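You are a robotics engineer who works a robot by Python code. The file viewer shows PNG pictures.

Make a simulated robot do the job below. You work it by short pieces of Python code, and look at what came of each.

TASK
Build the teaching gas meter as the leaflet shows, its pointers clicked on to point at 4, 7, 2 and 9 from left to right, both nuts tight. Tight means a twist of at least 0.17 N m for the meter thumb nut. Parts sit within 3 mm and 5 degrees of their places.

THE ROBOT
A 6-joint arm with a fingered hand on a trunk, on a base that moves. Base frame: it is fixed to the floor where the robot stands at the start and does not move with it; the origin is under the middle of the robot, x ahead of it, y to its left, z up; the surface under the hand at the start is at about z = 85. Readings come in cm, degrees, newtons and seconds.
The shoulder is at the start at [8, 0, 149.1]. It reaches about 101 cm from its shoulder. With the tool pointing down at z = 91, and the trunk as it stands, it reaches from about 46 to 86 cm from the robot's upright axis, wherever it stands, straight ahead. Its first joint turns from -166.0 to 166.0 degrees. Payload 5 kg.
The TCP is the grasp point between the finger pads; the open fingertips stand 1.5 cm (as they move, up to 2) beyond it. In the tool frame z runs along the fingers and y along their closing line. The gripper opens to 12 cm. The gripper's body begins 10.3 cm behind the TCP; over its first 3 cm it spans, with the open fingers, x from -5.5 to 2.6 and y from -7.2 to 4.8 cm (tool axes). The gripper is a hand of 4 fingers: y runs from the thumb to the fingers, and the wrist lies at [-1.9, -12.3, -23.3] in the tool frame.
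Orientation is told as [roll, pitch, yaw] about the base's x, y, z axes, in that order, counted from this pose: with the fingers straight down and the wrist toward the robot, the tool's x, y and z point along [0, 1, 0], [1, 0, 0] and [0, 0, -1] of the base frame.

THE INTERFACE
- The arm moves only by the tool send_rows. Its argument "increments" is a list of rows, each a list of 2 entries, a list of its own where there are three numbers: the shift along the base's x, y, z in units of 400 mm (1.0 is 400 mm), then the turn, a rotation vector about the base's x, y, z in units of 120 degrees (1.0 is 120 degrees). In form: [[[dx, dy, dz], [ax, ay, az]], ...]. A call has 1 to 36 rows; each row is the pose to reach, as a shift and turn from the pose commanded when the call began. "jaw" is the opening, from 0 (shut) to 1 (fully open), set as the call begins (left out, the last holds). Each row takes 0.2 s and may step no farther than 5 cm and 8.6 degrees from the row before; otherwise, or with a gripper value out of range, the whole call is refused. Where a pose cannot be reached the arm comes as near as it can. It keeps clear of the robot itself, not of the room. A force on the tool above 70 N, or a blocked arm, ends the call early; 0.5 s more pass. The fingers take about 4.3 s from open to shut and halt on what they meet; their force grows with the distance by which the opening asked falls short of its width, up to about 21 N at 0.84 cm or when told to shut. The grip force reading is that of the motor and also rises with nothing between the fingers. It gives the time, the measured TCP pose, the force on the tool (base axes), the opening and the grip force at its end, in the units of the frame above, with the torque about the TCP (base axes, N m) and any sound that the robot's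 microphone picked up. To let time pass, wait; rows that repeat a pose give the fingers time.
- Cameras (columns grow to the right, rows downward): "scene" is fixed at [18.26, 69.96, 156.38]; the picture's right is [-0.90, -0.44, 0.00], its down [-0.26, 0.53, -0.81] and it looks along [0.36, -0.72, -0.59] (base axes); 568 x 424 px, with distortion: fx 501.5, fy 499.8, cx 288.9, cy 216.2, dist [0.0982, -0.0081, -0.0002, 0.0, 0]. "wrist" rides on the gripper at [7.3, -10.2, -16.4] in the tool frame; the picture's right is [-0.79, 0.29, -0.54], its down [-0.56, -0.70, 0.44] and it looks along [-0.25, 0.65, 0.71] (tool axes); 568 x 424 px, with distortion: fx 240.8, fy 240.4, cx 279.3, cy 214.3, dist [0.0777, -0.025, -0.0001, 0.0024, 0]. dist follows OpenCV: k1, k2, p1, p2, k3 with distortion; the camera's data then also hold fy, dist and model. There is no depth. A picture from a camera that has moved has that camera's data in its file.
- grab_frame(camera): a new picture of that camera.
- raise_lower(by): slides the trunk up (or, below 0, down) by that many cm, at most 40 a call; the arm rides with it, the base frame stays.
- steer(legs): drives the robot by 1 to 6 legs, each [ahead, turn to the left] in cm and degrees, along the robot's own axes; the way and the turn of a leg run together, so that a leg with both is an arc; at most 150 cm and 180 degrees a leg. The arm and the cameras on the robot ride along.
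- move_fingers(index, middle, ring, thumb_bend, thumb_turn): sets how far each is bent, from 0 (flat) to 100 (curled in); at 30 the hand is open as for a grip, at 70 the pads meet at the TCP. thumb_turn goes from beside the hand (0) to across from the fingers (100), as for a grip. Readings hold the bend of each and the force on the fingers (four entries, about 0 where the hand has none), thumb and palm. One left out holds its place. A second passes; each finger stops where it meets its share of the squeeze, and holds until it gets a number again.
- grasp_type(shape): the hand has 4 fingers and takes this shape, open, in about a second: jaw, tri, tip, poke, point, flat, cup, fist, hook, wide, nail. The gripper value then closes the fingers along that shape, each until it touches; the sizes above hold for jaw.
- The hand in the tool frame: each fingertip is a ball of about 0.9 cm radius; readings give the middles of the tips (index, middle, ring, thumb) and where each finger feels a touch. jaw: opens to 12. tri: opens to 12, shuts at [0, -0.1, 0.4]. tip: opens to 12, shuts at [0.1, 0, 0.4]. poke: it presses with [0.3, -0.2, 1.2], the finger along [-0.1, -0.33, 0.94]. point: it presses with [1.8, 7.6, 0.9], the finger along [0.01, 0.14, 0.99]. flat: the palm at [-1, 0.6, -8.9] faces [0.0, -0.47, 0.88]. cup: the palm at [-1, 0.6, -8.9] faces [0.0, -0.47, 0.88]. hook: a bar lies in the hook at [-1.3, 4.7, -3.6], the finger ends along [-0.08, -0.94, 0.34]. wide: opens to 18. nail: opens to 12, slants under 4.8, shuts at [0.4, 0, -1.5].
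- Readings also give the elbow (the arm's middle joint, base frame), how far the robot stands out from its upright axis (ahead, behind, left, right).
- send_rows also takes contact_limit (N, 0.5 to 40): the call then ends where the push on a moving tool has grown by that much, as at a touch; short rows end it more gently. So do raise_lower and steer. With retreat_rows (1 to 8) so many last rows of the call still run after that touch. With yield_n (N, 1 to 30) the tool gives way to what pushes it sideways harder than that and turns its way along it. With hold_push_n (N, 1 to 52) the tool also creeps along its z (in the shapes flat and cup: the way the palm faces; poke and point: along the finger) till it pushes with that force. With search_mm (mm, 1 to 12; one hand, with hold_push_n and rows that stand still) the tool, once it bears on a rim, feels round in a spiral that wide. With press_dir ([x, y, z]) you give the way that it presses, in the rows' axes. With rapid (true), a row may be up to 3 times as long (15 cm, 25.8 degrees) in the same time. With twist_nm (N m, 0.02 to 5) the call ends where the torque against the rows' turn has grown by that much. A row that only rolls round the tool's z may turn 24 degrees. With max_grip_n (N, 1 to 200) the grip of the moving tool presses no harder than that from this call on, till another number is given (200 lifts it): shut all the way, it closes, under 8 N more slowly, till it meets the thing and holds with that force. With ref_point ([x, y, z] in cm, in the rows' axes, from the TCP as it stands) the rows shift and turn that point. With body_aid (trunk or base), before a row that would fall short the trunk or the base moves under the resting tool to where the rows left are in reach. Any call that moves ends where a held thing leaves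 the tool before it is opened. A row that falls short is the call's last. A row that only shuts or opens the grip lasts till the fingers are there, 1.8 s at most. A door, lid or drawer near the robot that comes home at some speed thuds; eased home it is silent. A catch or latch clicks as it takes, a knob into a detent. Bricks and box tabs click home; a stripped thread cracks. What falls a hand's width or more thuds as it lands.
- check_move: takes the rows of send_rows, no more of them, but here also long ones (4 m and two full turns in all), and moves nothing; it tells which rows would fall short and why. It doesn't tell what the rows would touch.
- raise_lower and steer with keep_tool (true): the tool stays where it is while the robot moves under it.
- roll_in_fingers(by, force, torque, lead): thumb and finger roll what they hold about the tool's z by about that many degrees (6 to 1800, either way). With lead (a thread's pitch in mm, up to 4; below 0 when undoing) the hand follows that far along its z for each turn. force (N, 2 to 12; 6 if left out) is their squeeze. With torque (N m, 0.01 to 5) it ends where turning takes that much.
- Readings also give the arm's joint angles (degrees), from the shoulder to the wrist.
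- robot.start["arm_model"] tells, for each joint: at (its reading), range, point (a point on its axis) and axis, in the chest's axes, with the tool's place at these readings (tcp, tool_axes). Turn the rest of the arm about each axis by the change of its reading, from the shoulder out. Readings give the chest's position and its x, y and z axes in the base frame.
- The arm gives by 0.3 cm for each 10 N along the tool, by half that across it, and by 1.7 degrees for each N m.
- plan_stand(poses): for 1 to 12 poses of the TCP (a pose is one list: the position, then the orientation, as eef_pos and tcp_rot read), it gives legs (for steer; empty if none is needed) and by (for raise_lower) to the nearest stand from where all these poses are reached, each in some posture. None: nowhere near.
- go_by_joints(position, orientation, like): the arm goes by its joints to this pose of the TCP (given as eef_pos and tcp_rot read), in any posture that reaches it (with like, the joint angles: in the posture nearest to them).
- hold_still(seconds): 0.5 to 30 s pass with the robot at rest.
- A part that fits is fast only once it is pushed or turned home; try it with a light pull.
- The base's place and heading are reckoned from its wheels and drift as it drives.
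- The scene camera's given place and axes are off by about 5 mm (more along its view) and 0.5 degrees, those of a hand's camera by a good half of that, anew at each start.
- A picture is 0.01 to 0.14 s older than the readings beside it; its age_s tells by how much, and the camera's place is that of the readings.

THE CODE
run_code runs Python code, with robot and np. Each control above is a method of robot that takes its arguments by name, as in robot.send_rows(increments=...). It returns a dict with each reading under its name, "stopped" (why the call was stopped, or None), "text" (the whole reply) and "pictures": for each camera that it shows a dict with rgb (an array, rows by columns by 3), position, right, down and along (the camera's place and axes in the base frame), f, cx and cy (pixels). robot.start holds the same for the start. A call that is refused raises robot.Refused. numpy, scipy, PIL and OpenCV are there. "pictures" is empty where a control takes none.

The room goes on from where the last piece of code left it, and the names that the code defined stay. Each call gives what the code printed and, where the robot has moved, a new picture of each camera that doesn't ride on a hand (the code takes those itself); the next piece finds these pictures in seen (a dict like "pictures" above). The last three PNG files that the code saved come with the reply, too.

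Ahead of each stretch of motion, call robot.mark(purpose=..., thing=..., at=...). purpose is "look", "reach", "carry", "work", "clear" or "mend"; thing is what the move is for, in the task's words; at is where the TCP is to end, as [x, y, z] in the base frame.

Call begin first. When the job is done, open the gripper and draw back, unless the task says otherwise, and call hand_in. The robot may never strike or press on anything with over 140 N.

Request:
begin()

```text
The code runs in /workdir/runs/start0.
t: 0.0
eef_pos: [51.97, -49.07, 109.63]
tcp_rot: [0.1, 0.1, 0.1]
contact_force: [-0.3, 0.3, 0.1]
ft_torque: [0.01, -0.01, 0.0]
width: 11.98
grasp_force: 0.0
shape: jaw
bend: [30.0, 30.0, 30.0, 30.0, 97.0]
finger forces: [0.0, 0.1, 0.0, 0.0, 0.0, 0.1]
fingertips: [[0.83, 6.84, 0.35], [-1.42, 6.94, 0.45], [-3.6, 6.85, 0.02], [0.05, -6.93, 0.14]]
joint angles: [58.2, 38.7, 0.0, 80.4, 30.9, -96.4, -48.3]
elbow: [23.02, -24.39, 120.0]
trunk travel left (down, up): [-77.1, 6.9]
robot x, y, heading: [0.05, 0.17, -0.2]
stands out: [61.2, 29.6, 33.8, 56.5]
chest position: [0.05, 0.07, 149.09]
chest axes: [[1.0, 0.0, -0.0001], [0.0, 1.0, 0.0002], [0.0001, -0.0002, 1.0]]
at 0 s; pictures: scene
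```

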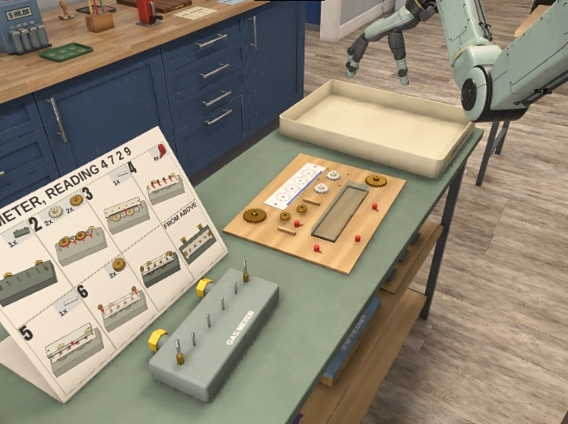

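```python
from PIL import Image
import cv2, json
print({k:(v if k not in('pictures',) else list(v.keys())) for k,v in robot.start.items() if k!='text'})
s=robot.grab_frame(camera='scene')
print(s.keys())
p=s['pictures']['scene']; print({k:v for k,v in p.items() if k!='rgb'})
def save(img,name,crop=None,sc=3):
    im=Image.fromarray(np.asarray(img).astype(np.uint8))
    if crop: im=im.crop(crop)
    im=im.resize((int(im.width*sc),int(im.height*sc)),Image.LANCZOS); im.save(name)
save(p['rgb'],'a.png',(0,110,240,410),5)
save(p['rgb'],'b.png',(210,140,420,290),6)
w=robot.grab_frame(camera='wrist')['pictures']['wrist']; print({k:v for k,v in w.items() if k!='rgb'})
save(w['rgb'],'c.png',None,2)
```

```text
{'stopped': None, 't': 0.0, 'eef_pos': [51.97, -49.07, 109.63], 'tcp_rot': [0.1, 0.1, 0.1], 'contact_force': [-0.3, 0.3, 0.1], 'ft_torque': [0.01, -0.01, 0.0], 'width': 11.98, 'grasp_force': 0.0, 'shape': 'jaw', 'bend': [30.0, 30.0, 30.0, 30.0, 97.0], 'finger forces': [0.0, 0.1, 0.0, 0.0, 0.0, 0.1], 'fingertips': [[0.83, 6.84, 0.35], [-1.42, 6.94, 0.45], [-3.6, 6.85, 0.02], [0.05, -6.93, 0.14]], 'joint angles': [58.2, 38.7, 0.0, 80.4, 30.9, -96.4, -48.3], 'elbow': [23.02, -24.39, 120.0], 'trunk travel left (down, up)': [-77.1, 6.9], 'robot x, y, heading': [0.05, 0.17, -0.2], 'stands out': [61.2, 29.6, 33.8, 56.5], 'chest position': [0.05, 0.07, 149.09], 'chest axes': [[1.0, 0.0, -0.0001], [0.0, 1.0, 0.0002], [0.0001, -0.0002, 1.0]], 'pictures': ['scene', 'wrist'], 'arm_model': {'at': [58.16, 38.65, 0.0, 80.44, 30.93, -96.36, -48.33], 'range': [[-164.0, 164.0], [-66.0, 124.0], [0.0, 0.0], [2.0, 147.0], [-164.0, 164.0], [-115.0, 115.0], [-172.0, 172.0]], 'point': [[7.99, 0.03, 10.51], [7.99, 0.03, 0.01], [12.01, -6.46, -9.53], [23.0, -24.15, -29.36], [29.01, -33.82, -27.45],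 [39.66, -50.98, -16.21], [43.87, -50.98, -21.8]], 'axis': [[0.0001, -0.0002, -1.0], [-0.8495, -0.5276, 0.0], [0.0, 0.0, 0.0], [-0.8495, -0.5276, 0.0], [0.461, -0.7422, 0.4864], [-0.5968, -0.6649, -0.4491], [0.6017, -0.0005, -0.7987]], 'slides': [False, False, False, False, False, False, False], 'tcp': [51.95, -49.05, -39.52], 'tool_axes': [[0.0003, 1.0, -0.0005], [1.0, -0.0003, -0.0002], [-0.0002, -0.0005, -1.0]]}}
dict_keys(['stopped', 'text', 'taken', 'pictures'])
{'position': array([ 18.26,  69.96, 156.38]), 'right': array([-0.8968, -0.4425,  0.    ]), 'down': array([-0.2621,  0.5313, -0.8056]), 'along': array([ 0.3564, -0.7224, -0.5925]), 'f': 501.5, 'cx': 288.9, 'cy': 216.2, 'fy': 499.8, 'dist': array([ 0.0982, -0.0081, -0.0002,  0.    ,  0.    ]), 'model': 'radial', 'age_s': 0.091}
{'position': array([ 41.87, -41.75, 126.07]), 'right': array([ 0.2884, -0.79  ,  0.541 ]), 'down': array([-0.7011, -0.559 , -0.4426]), 'along': array([ 0.6521, -0.2517, -0.7151]), 'f': 240.8, 'cx': 279.3, 'cy': 214.3, 'fy': 240.4, 'dist': array([ 0.0777, -0.025 , -0.0001,  0.0024,  0.    ]), 'model': 'radial', 'age_s': 0.023}
at 0 s; pictures: a.png, b.png, c.png
```

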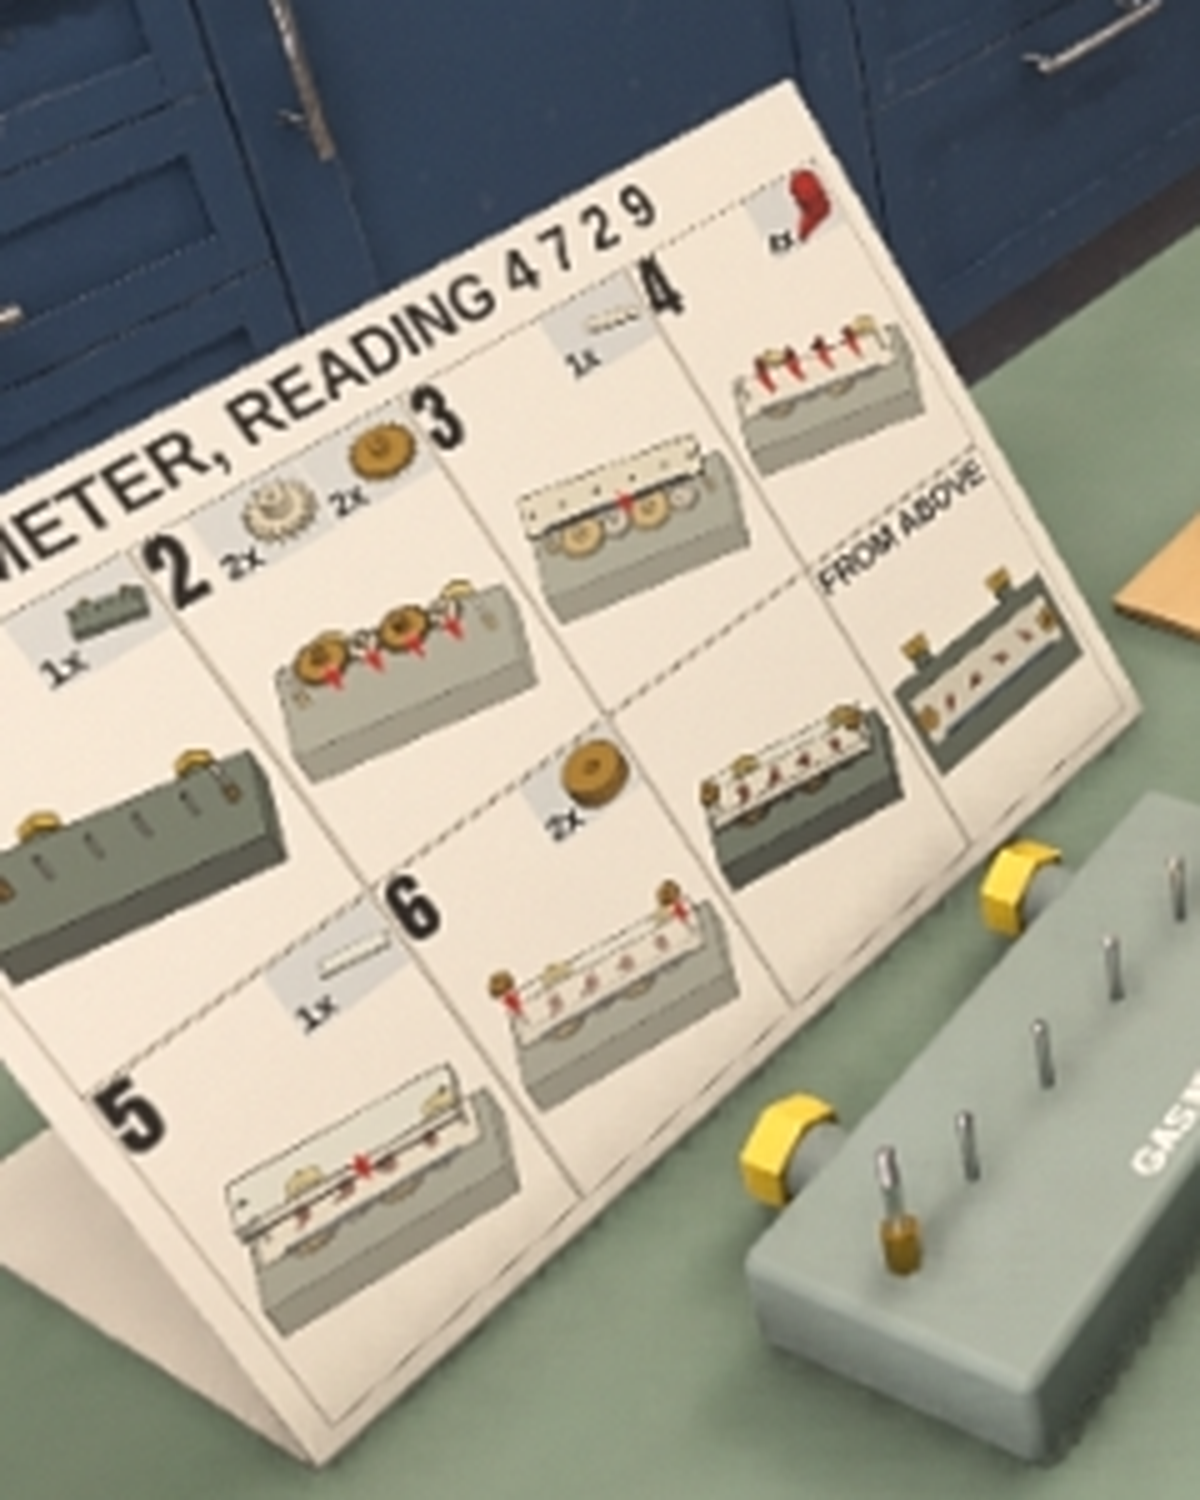

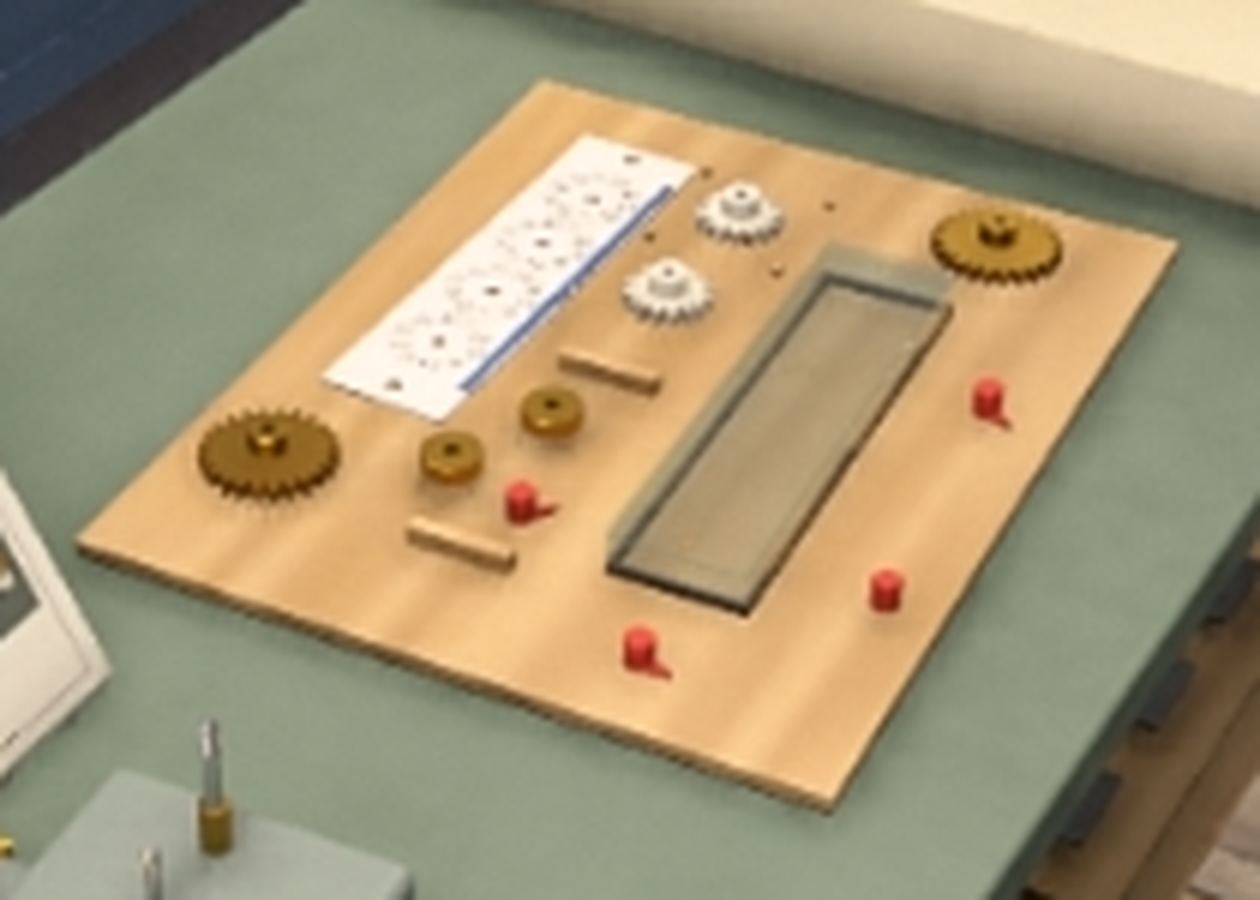

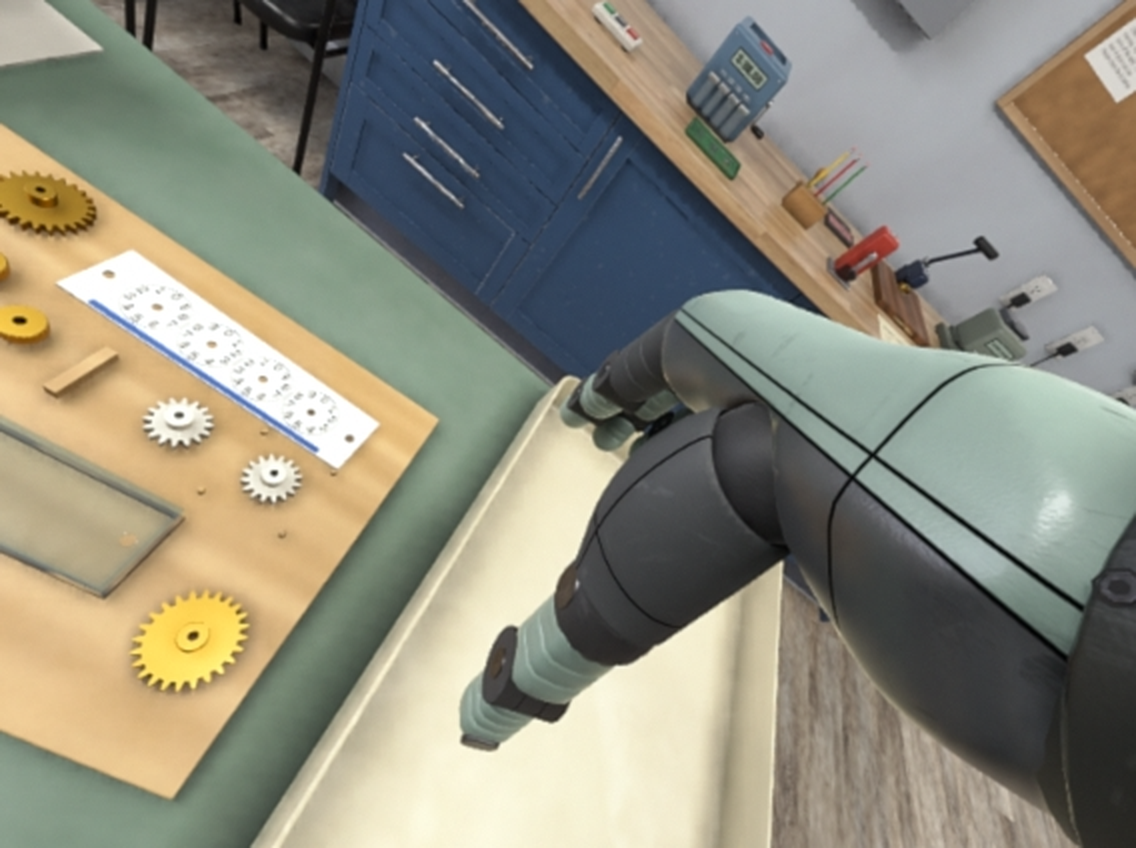

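```python
from scipy.spatial.transform import Rotation as Rot
def grab(cam,n=6):
    ps=[robot.grab_frame(camera=cam)['pictures'][cam] for i in range(n)]
    p=dict(ps[-1]); p['rgb']=np.mean([q['rgb'].astype(float) for q in ps],0)
    return p
def Kof(p): return np.array([[p['f'],0,p['cx']],[0,p['fy'],p['cy']],[0,0,1.]])
def Rof(p): return np.array([p['right'],p['down'],p['along']])
def proj(p,X):
    X=np.atleast_2d(np.asarray(X,float)); Xc=(X-p['position'])@Rof(p).T
    uv,_=cv2.projectPoints(Xc,np.zeros(3),np.zeros(3),Kof(p),np.asarray(p['dist'],float))
    return uv.reshape(-1,2)
def ray(p,uv):
    uv=np.atleast_2d(np.asarray(uv,float))
    n=cv2.undistortPointsIter(uv.reshape(-1,1,2),Kof(p),np.asarray(p['dist'],float),None,None,(3,50,1e-9)).reshape(-1,2)
    d=np.c_[n,np.ones(len(n))]@Rof(p); return d/np.linalg.norm(d,axis=1)[:,None]
def onz(p,uv,z):
    d=ray(p,uv); t=(z-p['position'][2])/d[:,2]; return p['position']+d*t[:,None]
def tri(obs):
    A=np.zeros((3,3));b=np.zeros(3)
    for p,uv in obs:
        d=ray(p,uv)[0];M=np.eye(3)-np.outer(d,d);A+=M;b+=M@p['position']
    X=np.linalg.solve(A,b)
    return X,[np.round(proj(p,X)[0]-uv,1) for p,uv in obs]
def view(p,name,crop=None,sc=4,grid=10,marks=None,gam=1):
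    img=p['rgb'] if isinstance(p,dict) else p
    if crop is None: crop=(0,0,img.shape[1],img.shape[0])
    x0,y0,x1,y1=[int(c) for c in crop]
    W=int((x1-x0)*sc);H=int((y1-y0)*sc)
    M=np.array([[1/sc,0,x0],[0,1/sc,y0]])
    im=cv2.warpAffine(img.astype(np.float32),M,(W,H),flags=cv2.INTER_CUBIC|cv2.WARP_INVERSE_MAP)
    im=np.ascontiguousarray(np.clip(255*(np.clip(im,0,255)/255)**gam,0,255).astype(np.uint8))
    if grid:
        for x in range(-(-x0//grid)*grid,x1,grid):
            X=int((x-x0)*sc);cv2.line(im,(X,0),(X,8),(255,0,0),1);cv2.putText(im,str(x),(X-10,20),0,0.4,(255,0,0),1)
        for y in range(-(-y0//grid)*grid,y1,grid):
            Y=int((y-y0)*sc);cv2.line(im,(0,Y),(8,Y),(255,0,0),1);cv2.putText(im,str(y),(10,Y+4),0,0.4,(255,0,0),1)
    if marks is not None:
        for u,v in marks:
            cv2.drawMarker(im,(int(round((u-x0)*sc)),int(round((v-y0)*sc))),(0,255,255),cv2.MARKER_CROSS,9,1)
    Image.fromarray(im).save(name)
def ortho(p,z,xr,yr,res=40,name=None,marks=None,gam=1):
    # top view: up=+x, left=+y ; res px per cm
    xs=np.arange(xr[1],xr[0],-1/res);ys=np.arange(yr[1],yr[0],-1/res)
    Y,X=np.meshgrid(ys,xs);P=np.c_[X.ravel(),Y.ravel(),np.full(X.size,z)]
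    Xc=(P-p['position'])@Rof(p).T
    x=Xc[:,0]/Xc[:,2];y=Xc[:,1]/Xc[:,2];r2=x*x+y*y;k1,k2,p1,p2,_=p['dist']
    f=1+k1*r2+k2*r2*r2
    u=(x*f+2*p1*x*y+p2*(r2+2*x*x))*p['f']+p['cx'];v=(y*f+p1*(r2+2*y*y)+2*p2*x*y)*p['fy']+p['cy']
    u[(r2>3)|(Xc[:,2]<0)]=-99
    im=cv2.remap(p['rgb'].astype(np.float32),u.reshape(X.shape).astype(np.float32),v.reshape(X.shape).astype(np.float32),cv2.INTER_CUBIC)
    raw=im.copy()
    im=np.ascontiguousarray((255*(np.clip(im,0,255)/255)**gam).astype(np.uint8))
    if name:
        st=1 if res>=30 else 2
        for x in range(int(np.ceil(xr[0])),int(xr[1])+1,st):
            r=int((xr[1]-x)*res);cv2.line(im,(0,r),(8,r),(255,0,0),1);cv2.putText(im,str(x),(10,r+4),0,0.4,(255,0,0),1)
        for y in range(int(np.ceil(yr[0])),int(yr[1])+1,st):
            c=int((yr[1]-y)*res);cv2.line(im,(c,0),(c,8),(255,0,0),1);cv2.putText(im,str(y),(c-10,20),0,0.4,(255,0,0),1)
        if marks is not None:
            for m in marks: cv2.drawMarker(im,(int(round((yr[1]-m[1])*res)),int(round((xr[1]-m[0])*res))),(0,255,255),cv2.MARKER_CROSS,9,1)
        Image.fromarray(im).save(name)
    return raw
S0=grab('scene',12);W0=grab('wrist',12)
view(S0,'a.png',(130,240,300,410),6)
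ortho(S0,86,(35,85),(-40,40),16,'b.png')
ortho(W0,86,(38,75),(-35,0),30,'c.png')
```

```text
at 0 s; pictures: a.png, b.png, c.png
```

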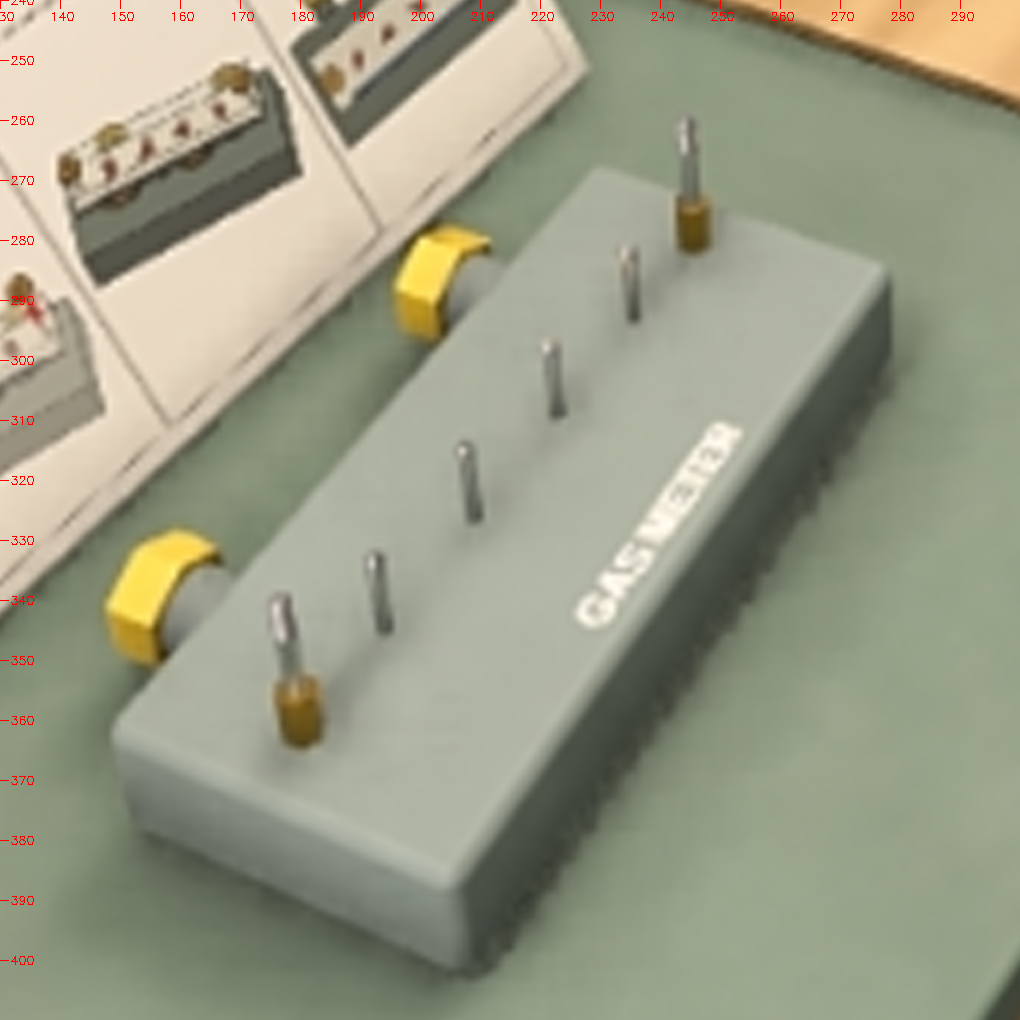

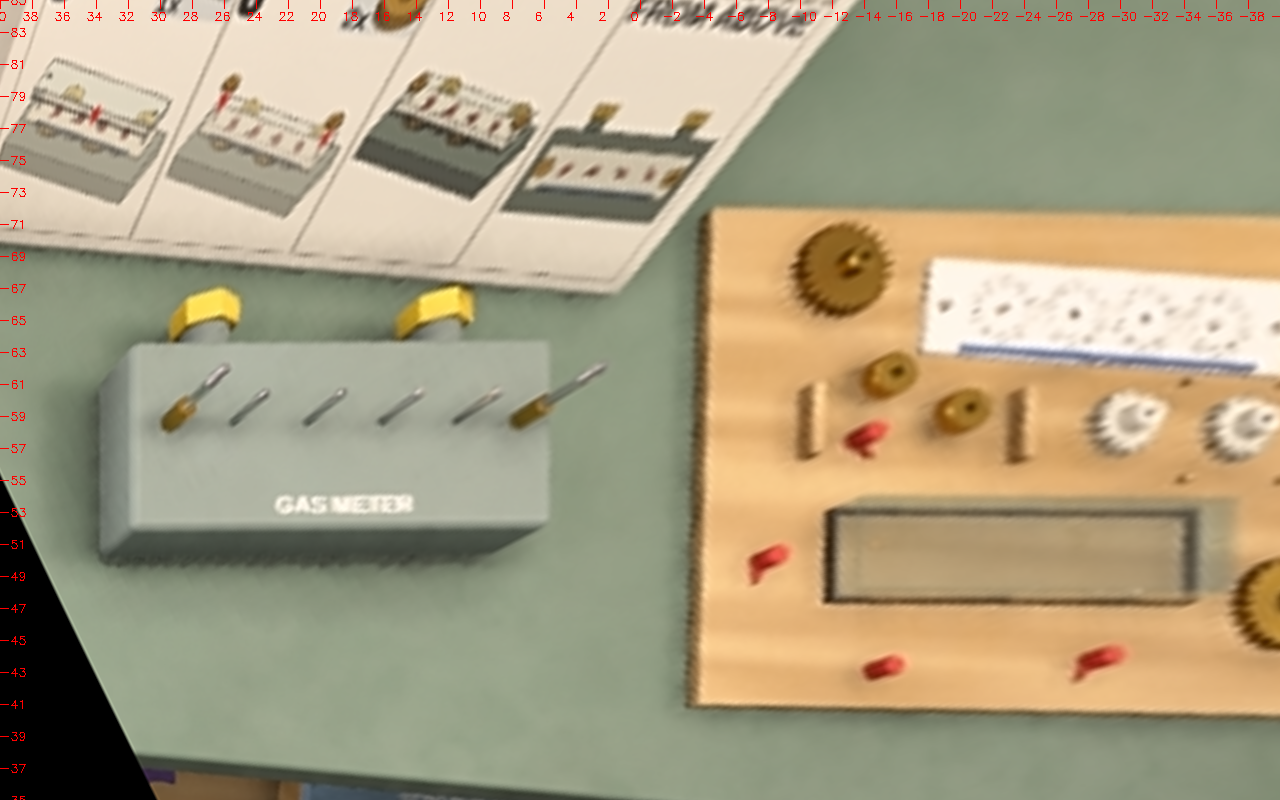

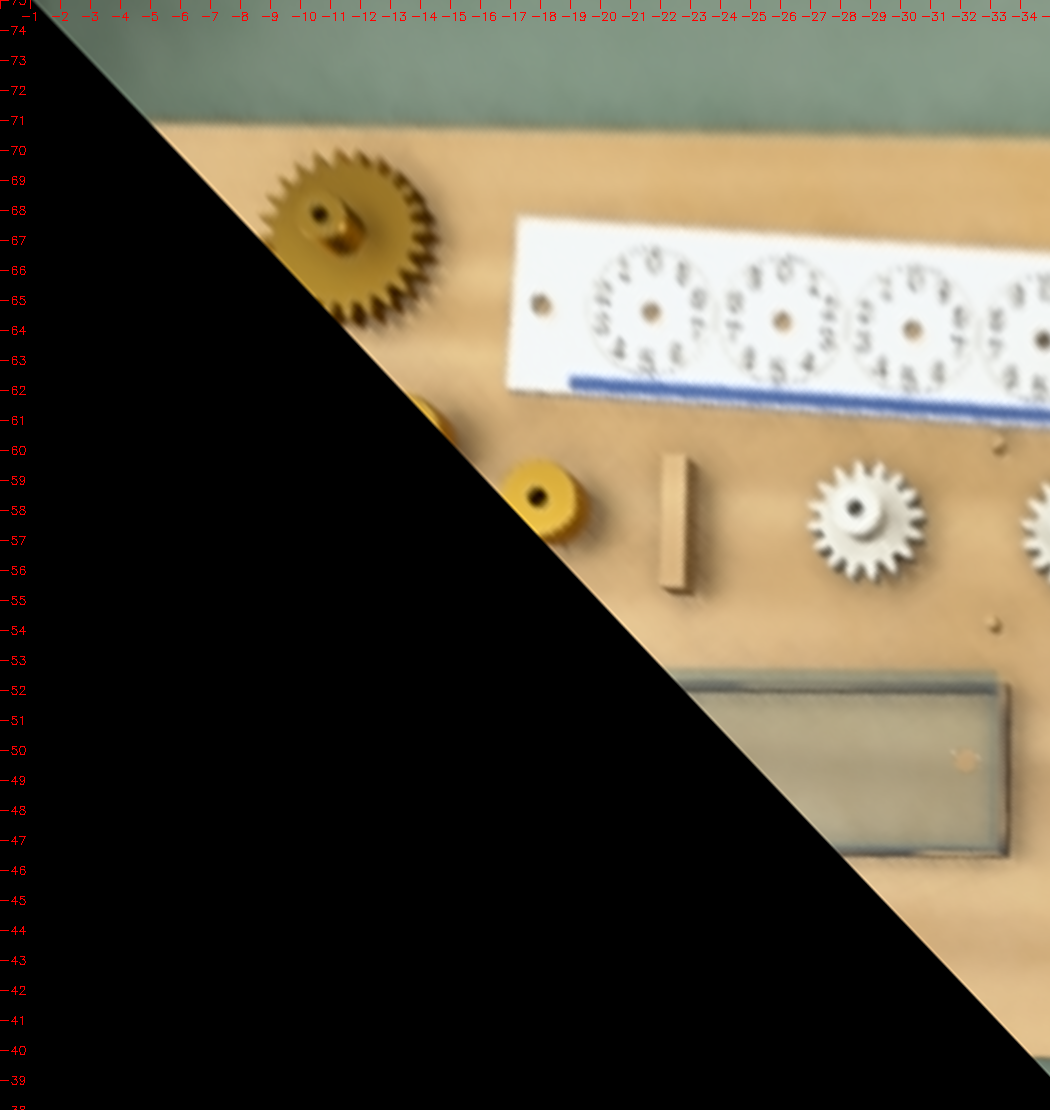

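```python
# leaflet rectification by homography
src=np.float32([[63.5,403],[228,251.5],[158,125.5],[-37,228.5]])
dst=np.float32([[0,1000],[1400,1000],[1400,0],[0,0]])
H=cv2.getPerspectiveTransform(src,dst)
im=cv2.warpPerspective(S0['rgb'].astype(np.float32),H,(1400,1000),flags=cv2.INTER_CUBIC)
bl=cv2.GaussianBlur(im,(0,0),5); im=im+0.8*(im-bl)
Image.fromarray(np.clip(im,0,255).astype(np.uint8)).save('a.png')
view(W0,'b.png',(0,70,230,360),4.5)
ortho(W0,86,(55,72),(-42,-15),50,'c.png')
```

```text
at 0 s; pictures: a.png, b.png, c.png
```

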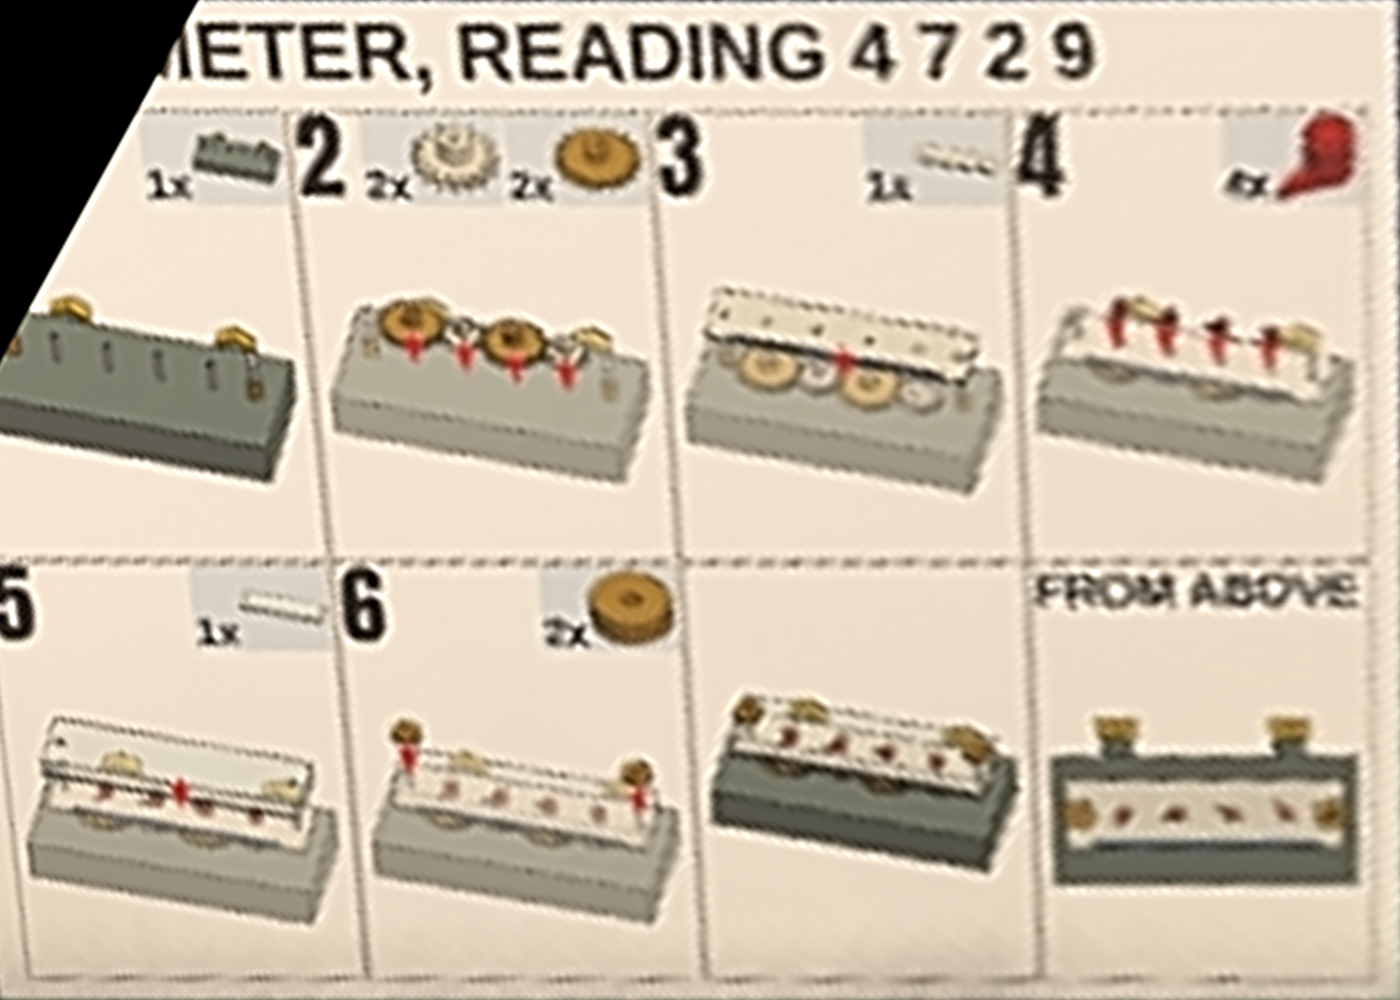

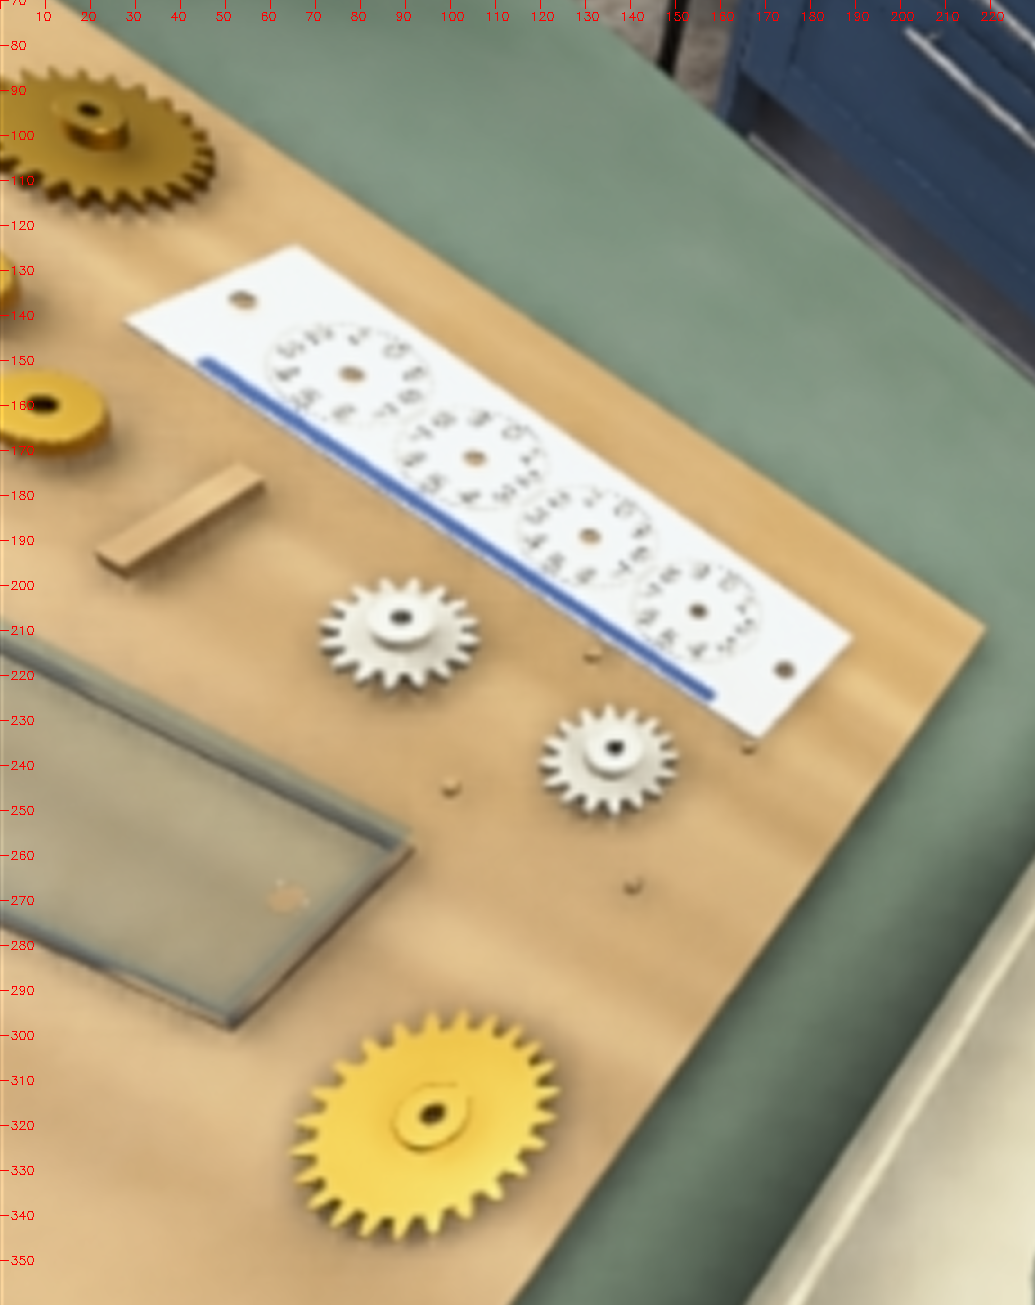

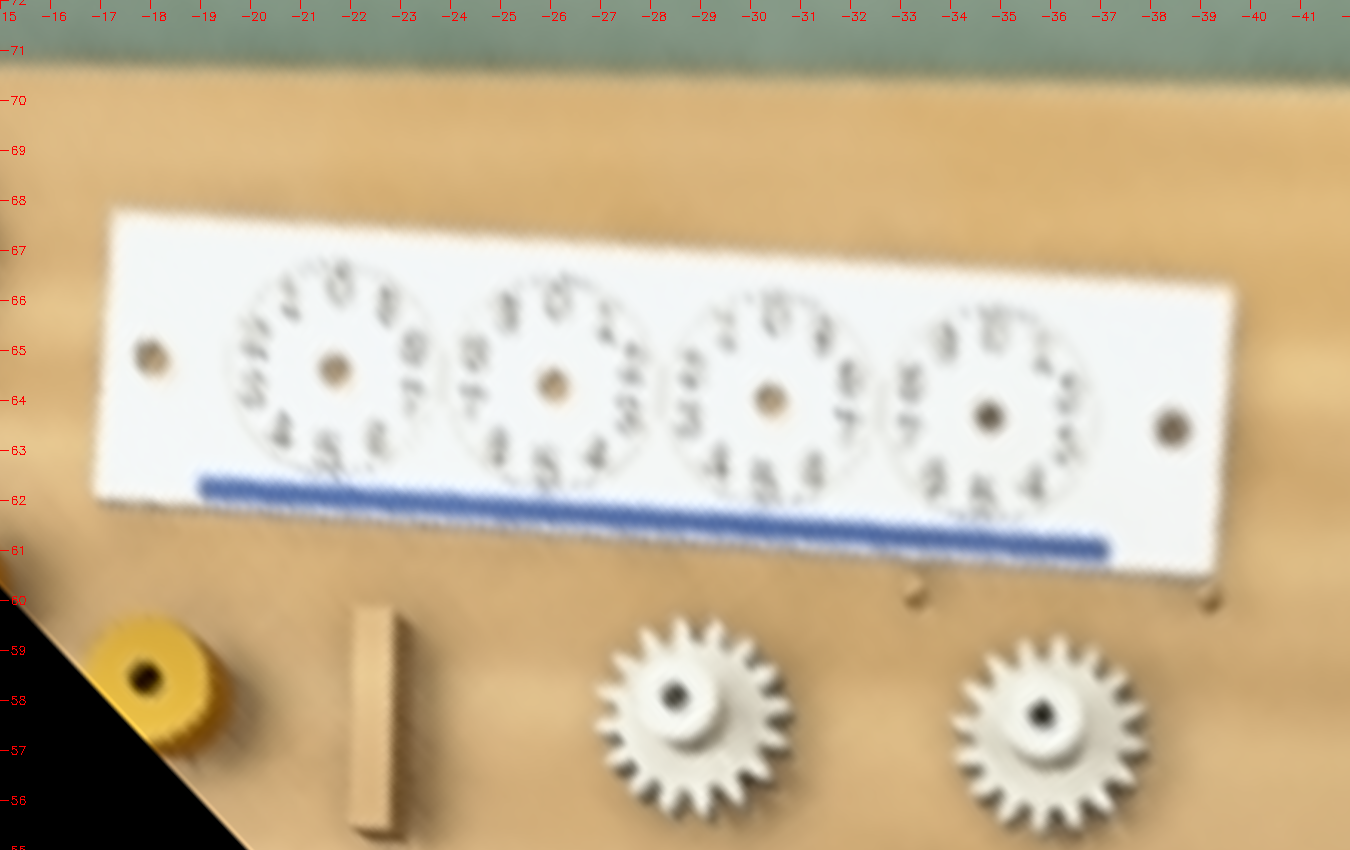

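```python
def blob(p,uv,r=3,dark=True,ch=None):
    g=p['rgb'].mean(2) if ch is None else p['rgb'][:,:,ch]
    u,v=uv
    for it in range(8):
        n=int(r*4)+1
        M=np.array([[0.25,0,u-n/4],[0,0.25,v-n/4]])
        w=cv2.warpAffine(g.astype(np.float32),M,(2*n+1,2*n+1),flags=cv2.INTER_CUBIC|cv2.WARP_INVERSE_MAP)
        yy,xx=np.mgrid[-n:n+1,-n:n+1]/4;rr=np.hypot(xx,yy)
        if not dark: w=-w
        bg=np.percentile(w[(rr>r*0.75)&(rr<=r)],35);mn=w[rr<r*0.7].min()
        k=np.clip(bg-0.3*(bg-mn)-w,0,None)*(rr<r)
        if k.sum()==0: break
        u+=(k*xx).sum()/k.sum();v+=(k*yy).sum()/k.sum()
    return np.array([u,v])
F={'g1':((96,317.5),(376,177)),'g3':((19.5,94.5),(254,212)),'w1':((89,207),(321,185)),'w2':((136.5,236),(333,172)),
'hL':((54,136.5),(275,203.5)),'h1':((78,153),(282.7,196.5)),'h2':((105.5,172),(291.5,188)),'h3':((131,189),(300,180)),'h4':((155,205.5),(308.5,172.7)),'hR':((174.5,218.7),(315,166)),
'n2':((9.5,160),(301.5,207))}
OBS=[]
for k,(a,b) in F.items():
    a=blob(W0,a,4.5);b=blob(S0,b,2.2)
    X,e=tri([(W0,a),(S0,b)]);print(k,a.round(1),b.round(1),X.round(2),e)
    OBS+= [('W0',k,a),('S0',k,b)]
for k,a,b in [('c1',(219.3,209.5),(300,152.5)),('c2',(86,398.5),(406.3,179.7))]:
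    print(k,tri([(W0,a),(S0,b)]))
view(S0,'a.png',(215,145,415,280),6,marks=[o[2] for o in OBS if o[0]=='S0'])
view(W0,'b.png',(200,130,420,400),4)
```

```text
g1 [ 96.1 317.4] [376.5 179.4] [ 46.57 -38.8   87.17] [array([ 0.8, -1.4]), array([0.7, 0.2])]
g3 [19.7 94.5] [254.2 210.9] [ 67.26 -11.77  87.7 ] [array([ 2. , -2.4]), array([1.4, 1.3])]
w1 [ 89.1 207.1] [322.4 187.9] [ 57.6  -28.9   87.24] [array([ 0.1, -0.2]), array([0.1, 0.1])]
w2 [136.6 236. ] [334.7 174.6] [ 57.19 -36.03  87.33] [array([ 0., -0.]), array([0.1, 0.1])]
hL [ 54.  136.5] [275.3 203.7] [ 65.06 -18.15  86.48] [array([ 1.8, -2.2]), array([1.3, 1.1])]
h1 [ 78.2 153. ] [282.7 196.5] [ 64.86 -21.78  86.45] [array([ 1.8, -2.3]), array([1.4, 1.1])]
h2 [105.5 171.6] [291.6 188. ] [ 64.52 -26.15  86.51] [array([ 1.7, -2.2]), array([1.4, 1.1])]
h3 [131.1 188.9] [300. 180.] [ 64.22 -30.46  86.55] [array([ 1.6, -2.2]), array([1.4, 1. ])]
h4 [155.1 205.7] [308.5 172.9] [ 63.81 -34.82  86.5 ] [array([ 1.3, -1.9]), array([1.1, 0.9])]
hR [174.3 218.8] [314.8 165.9] [ 63.54 -38.46  86.74] [array([ 1.5, -2.3]), array([1.4, 1. ])]
n2 [  9.4 159.8] [301.5 206.9] [ 58.26 -18.63  87.43] [array([ 2.2, -2.4]), array([1.4, 0.9])]
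c1 (array([ 70.50638341, -43.84430631,  86.38898547]), [array([ 1.4, -2. ]), array([1.3, 1.2])])
c2 (array([ 39.89178054, -43.1784348 ,  86.48759885]), [array([ 1. , -2.3]), array([0.8, 0.1])])
at 0 s; pictures: a.png, b.png
```

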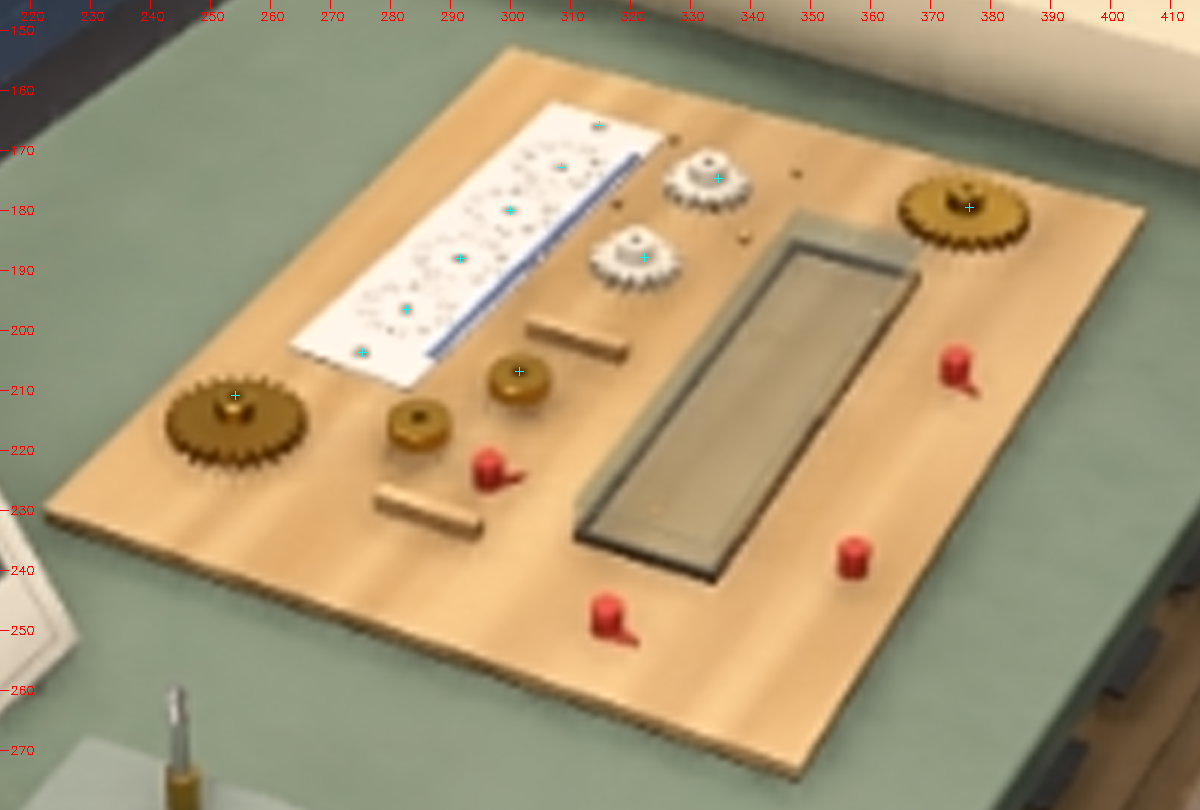

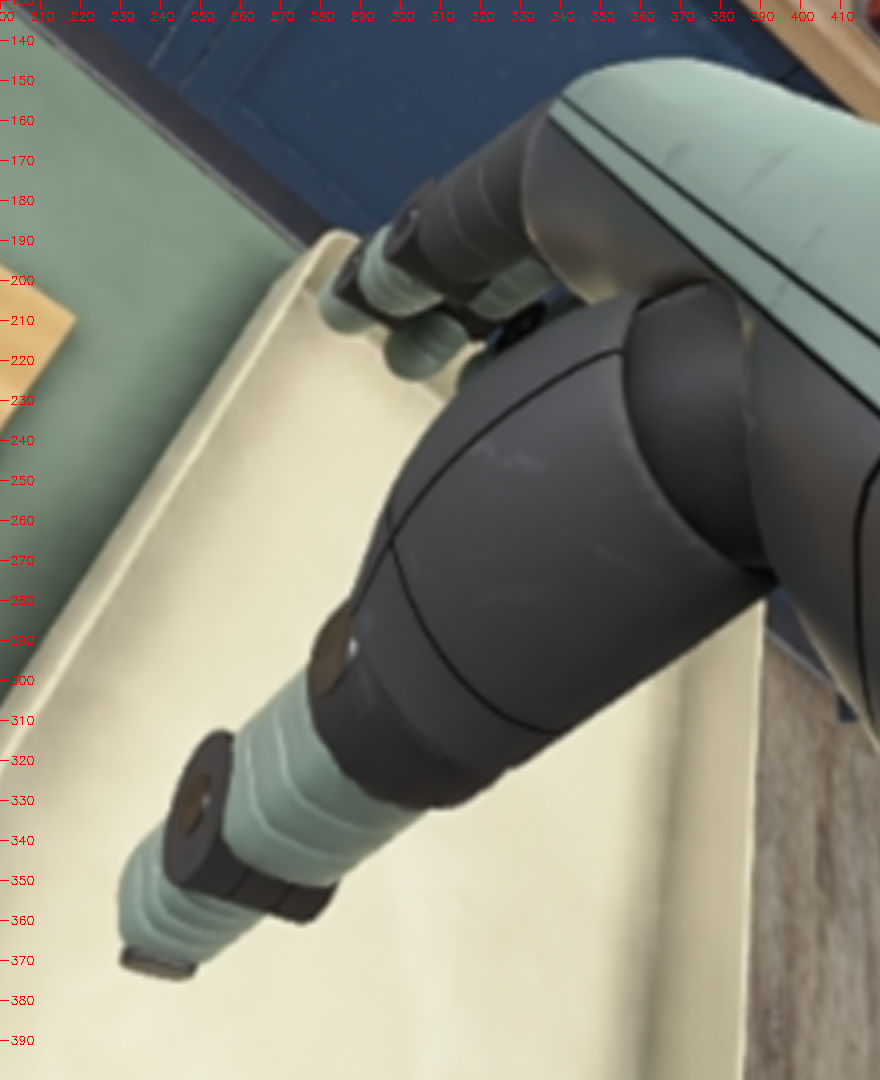

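```python
R0=np.array([[0,1,0],[1,0,0],[0,0,-1.]]).T
def Rbase(rpy): return Rot.from_euler('xyz',rpy,degrees=True)
def Rtool(rpy): return Rbase(rpy).as_matrix()@R0
ST=dict(robot.start)
def upd(r,show=True):
    global ST
    ST=r
    if show: print('t',r['t'],'pos',r['eef_pos'],'rot',r['tcp_rot'],'F',r['contact_force'],'T',r['ft_torque'],'w',r['width'],'gf',r['grasp_force'],'ff',r['finger forces'],'stop',r['stopped'])
    extra=[k for k in r if k not in robot.start and k not in('text',)]
    if show and extra: print({k:r[k] for k in extra})
    return r
def pathrows(pts,rpy=None,v=3.5,rad=4,nmin=2,wmax=7.5,rspan=(0,1),p0=None,r0=None):
    p0=np.array(ST['eef_pos'] if p0 is None else p0,float); r0=Rbase(ST['tcp_rot'] if r0 is None else r0)
    P=[p0]+[np.array(q,float) for q in pts]
    D=[P[0]]
    for i in range(1,len(P)-1):
        a,b,c=P[i-1],P[i],P[i+1];la=np.linalg.norm(a-b);lc=np.linalg.norm(c-b)
        s=b+(a-b)/la*min(rad,la*.5);e=b+(c-b)/lc*min(rad,lc*.5)
        for t in np.linspace(0,1,12): D.append((1-t)**2*s+2*t*(1-t)*b+t*t*e)
    D.append(P[-1]);D=np.array(D);L=np.r_[0,np.cumsum(np.linalg.norm(np.diff(D,axis=0),axis=1)+1e-9)]
    rv=np.zeros(3) if rpy is None else (Rbase(rpy)*r0.inv()).as_rotvec(degrees=True)
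    def prof(t,a=0.3):
        t=np.clip(t,0,1);k=1/(1-a)
        return np.where(t<a,k*t*t/(2*a),np.where(t>1-a,1-k*(1-t)**2/(2*a),k*(t-a/2)))
    n=int(max(nmin,np.ceil(L[-1]/v/0.7),np.ceil(np.linalg.norm(rv)/wmax/0.7/(rspan[1]-rspan[0]))))
    n=min(n,36)
    rows=[]
    for t in np.arange(1,n+1)/n:
        s=prof(t)*L[-1];q=np.array([np.interp(s,L,D[:,j]) for j in range(3)])
        f=prof((t-rspan[0])/(rspan[1]-rspan[0]))
        rows.append([((q-p0)/40).tolist(),(rv*f/120).tolist()])
    return rows
def go(pts,rpy=None,v=3.5,rad=4,nmin=2,wmax=7.5,rspan=(0,1),**kw):
    if np.ndim(pts)==1: pts=[pts]
    return upd(robot.send_rows(increments=pathrows(pts,rpy,v,rad,nmin,wmax,rspan),**kw))
PIC={'S0':S0,'W0':W0}; W0['st']=dict(robot.start)
def shot(name,n=6):
    p=grab('wrist',n);p['st']=ST;PIC[name]=p;return p
def chk(pos,rpy):
    rv=(Rbase(rpy)*Rbase(ST['tcp_rot']).inv()).as_rotvec(degrees=True)
    return robot.check_move(increments=[[((np.array(pos)-ST['eef_pos'])/40).tolist(),(rv/120).tolist()]])['text']
for pos in [(46.5,-38.8,88),(57,27,90),(67,-12,88),(43,-14,88),(43,-27,88),(49,-7,88),(49,-22,88)]:
    print(pos,chk(pos,(0,0,0)))
robot.mark(purpose='reach',thing='first big brass gear',at=[46.5,-38.8,88])
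upd(robot.grasp_type(shape='tip'));print(ST['fingertips'],ST['bend'])
go([46.5,-38.8,98],(0,0,0),jaw=0.6);print(ST['fingertips'],ST['bend'])
W1=shot('W1');view(W1,'a.png',None,2.2,grid=20)
```

```text
(46.5, -38.8, 88) every row is in reach
fingertips at the last pose, as now bent (base frame): [[53.3, -38.0, 87.6], [53.4, -40.2, 87.5], [53.4, -42.4, 88.0], [39.6, -38.8, 87.8]]
(57, 27, 90) every row is in reach
fingertips at the last pose, as now bent (base frame): [[63.8, 27.8, 89.6], [63.9, 25.6, 89.5], [63.9, 23.4, 90.0], [50.1, 27.0, 89.8]]
(67, -12, 88) every row is in reach
fingertips at the last pose, as now bent (base frame): [[73.8, -11.2, 87.6], [73.9, -13.4, 87.5], [73.9, -15.6, 88.0], [60.1, -12.0, 87.8]]
(43, -14, 88) every row is in reach
fingertips at the last pose, as now bent (base frame): [[49.8, -13.2, 87.6], [49.9, -15.4, 87.5], [49.9, -17.6, 88.0], [36.1, -14.0, 87.8]]
(43, -27, 88) every row is in reach
fingertips at the last pose, as now bent (base frame): [[49.8, -26.2, 87.6], [49.9, -28.4, 87.5], [49.9, -30.6, 88.0], [36.1, -27.0, 87.8]]
(49, -7, 88) every row is in reach
fingertips at the last pose, as now bent (base frame): [[55.8, -6.2, 87.6], [55.9, -8.4, 87.5], [55.9, -10.6, 88.0], [42.1, -7.0, 87.8]]
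(49, -22, 88) every row is in reach
fingertips at the last pose, as now bent (base frame): [[55.8, -21.2, 87.6], [55.9, -23.4, 87.5], [55.9, -25.6, 88.0], [42.1, -22.0, 87.8]]
t 0.9 pos [51.95, -49.08, 109.64] rot [0.1, 0.1, 0.1] F [0.1, -0.8, 0.1] T [0.01, 0.01, -0.03] w 11.62 gf 0.1 ff [0.0, 0.1, 0.0, 0.0, 0.1, 0.1] stop None
[[0.03, 6.39, 0.43], [-1.24, -0.32, -5.02], [-3.27, -0.87, -6.32], [0.0, -6.98, 0.22]] [32.0, 90.0, 94.0, 30.0, 97.0]
t 2.8 pos [46.45, -38.79, 98.04] rot [0.0, 0.1, 0.1] F [0.3, 0.2, 0.0] T [0.0, 0.02, -0.01] w 7.15 gf 0.0 ff [0.1, 0.1, 0.0, 0.0, 0.1, 0.0] stop None
{"joints allow a turn about the tool's z of": [140.0, -60.0]}
[[0.05, 4.59, 0.48], [-1.26, -0.47, -5.48], [-3.36, -0.79, -6.48], [0.14, -4.5, 0.44]] [45.0, 93.0, 95.0, 46.0, 100.0]
at 3 s; pictures: scene, a.png
```

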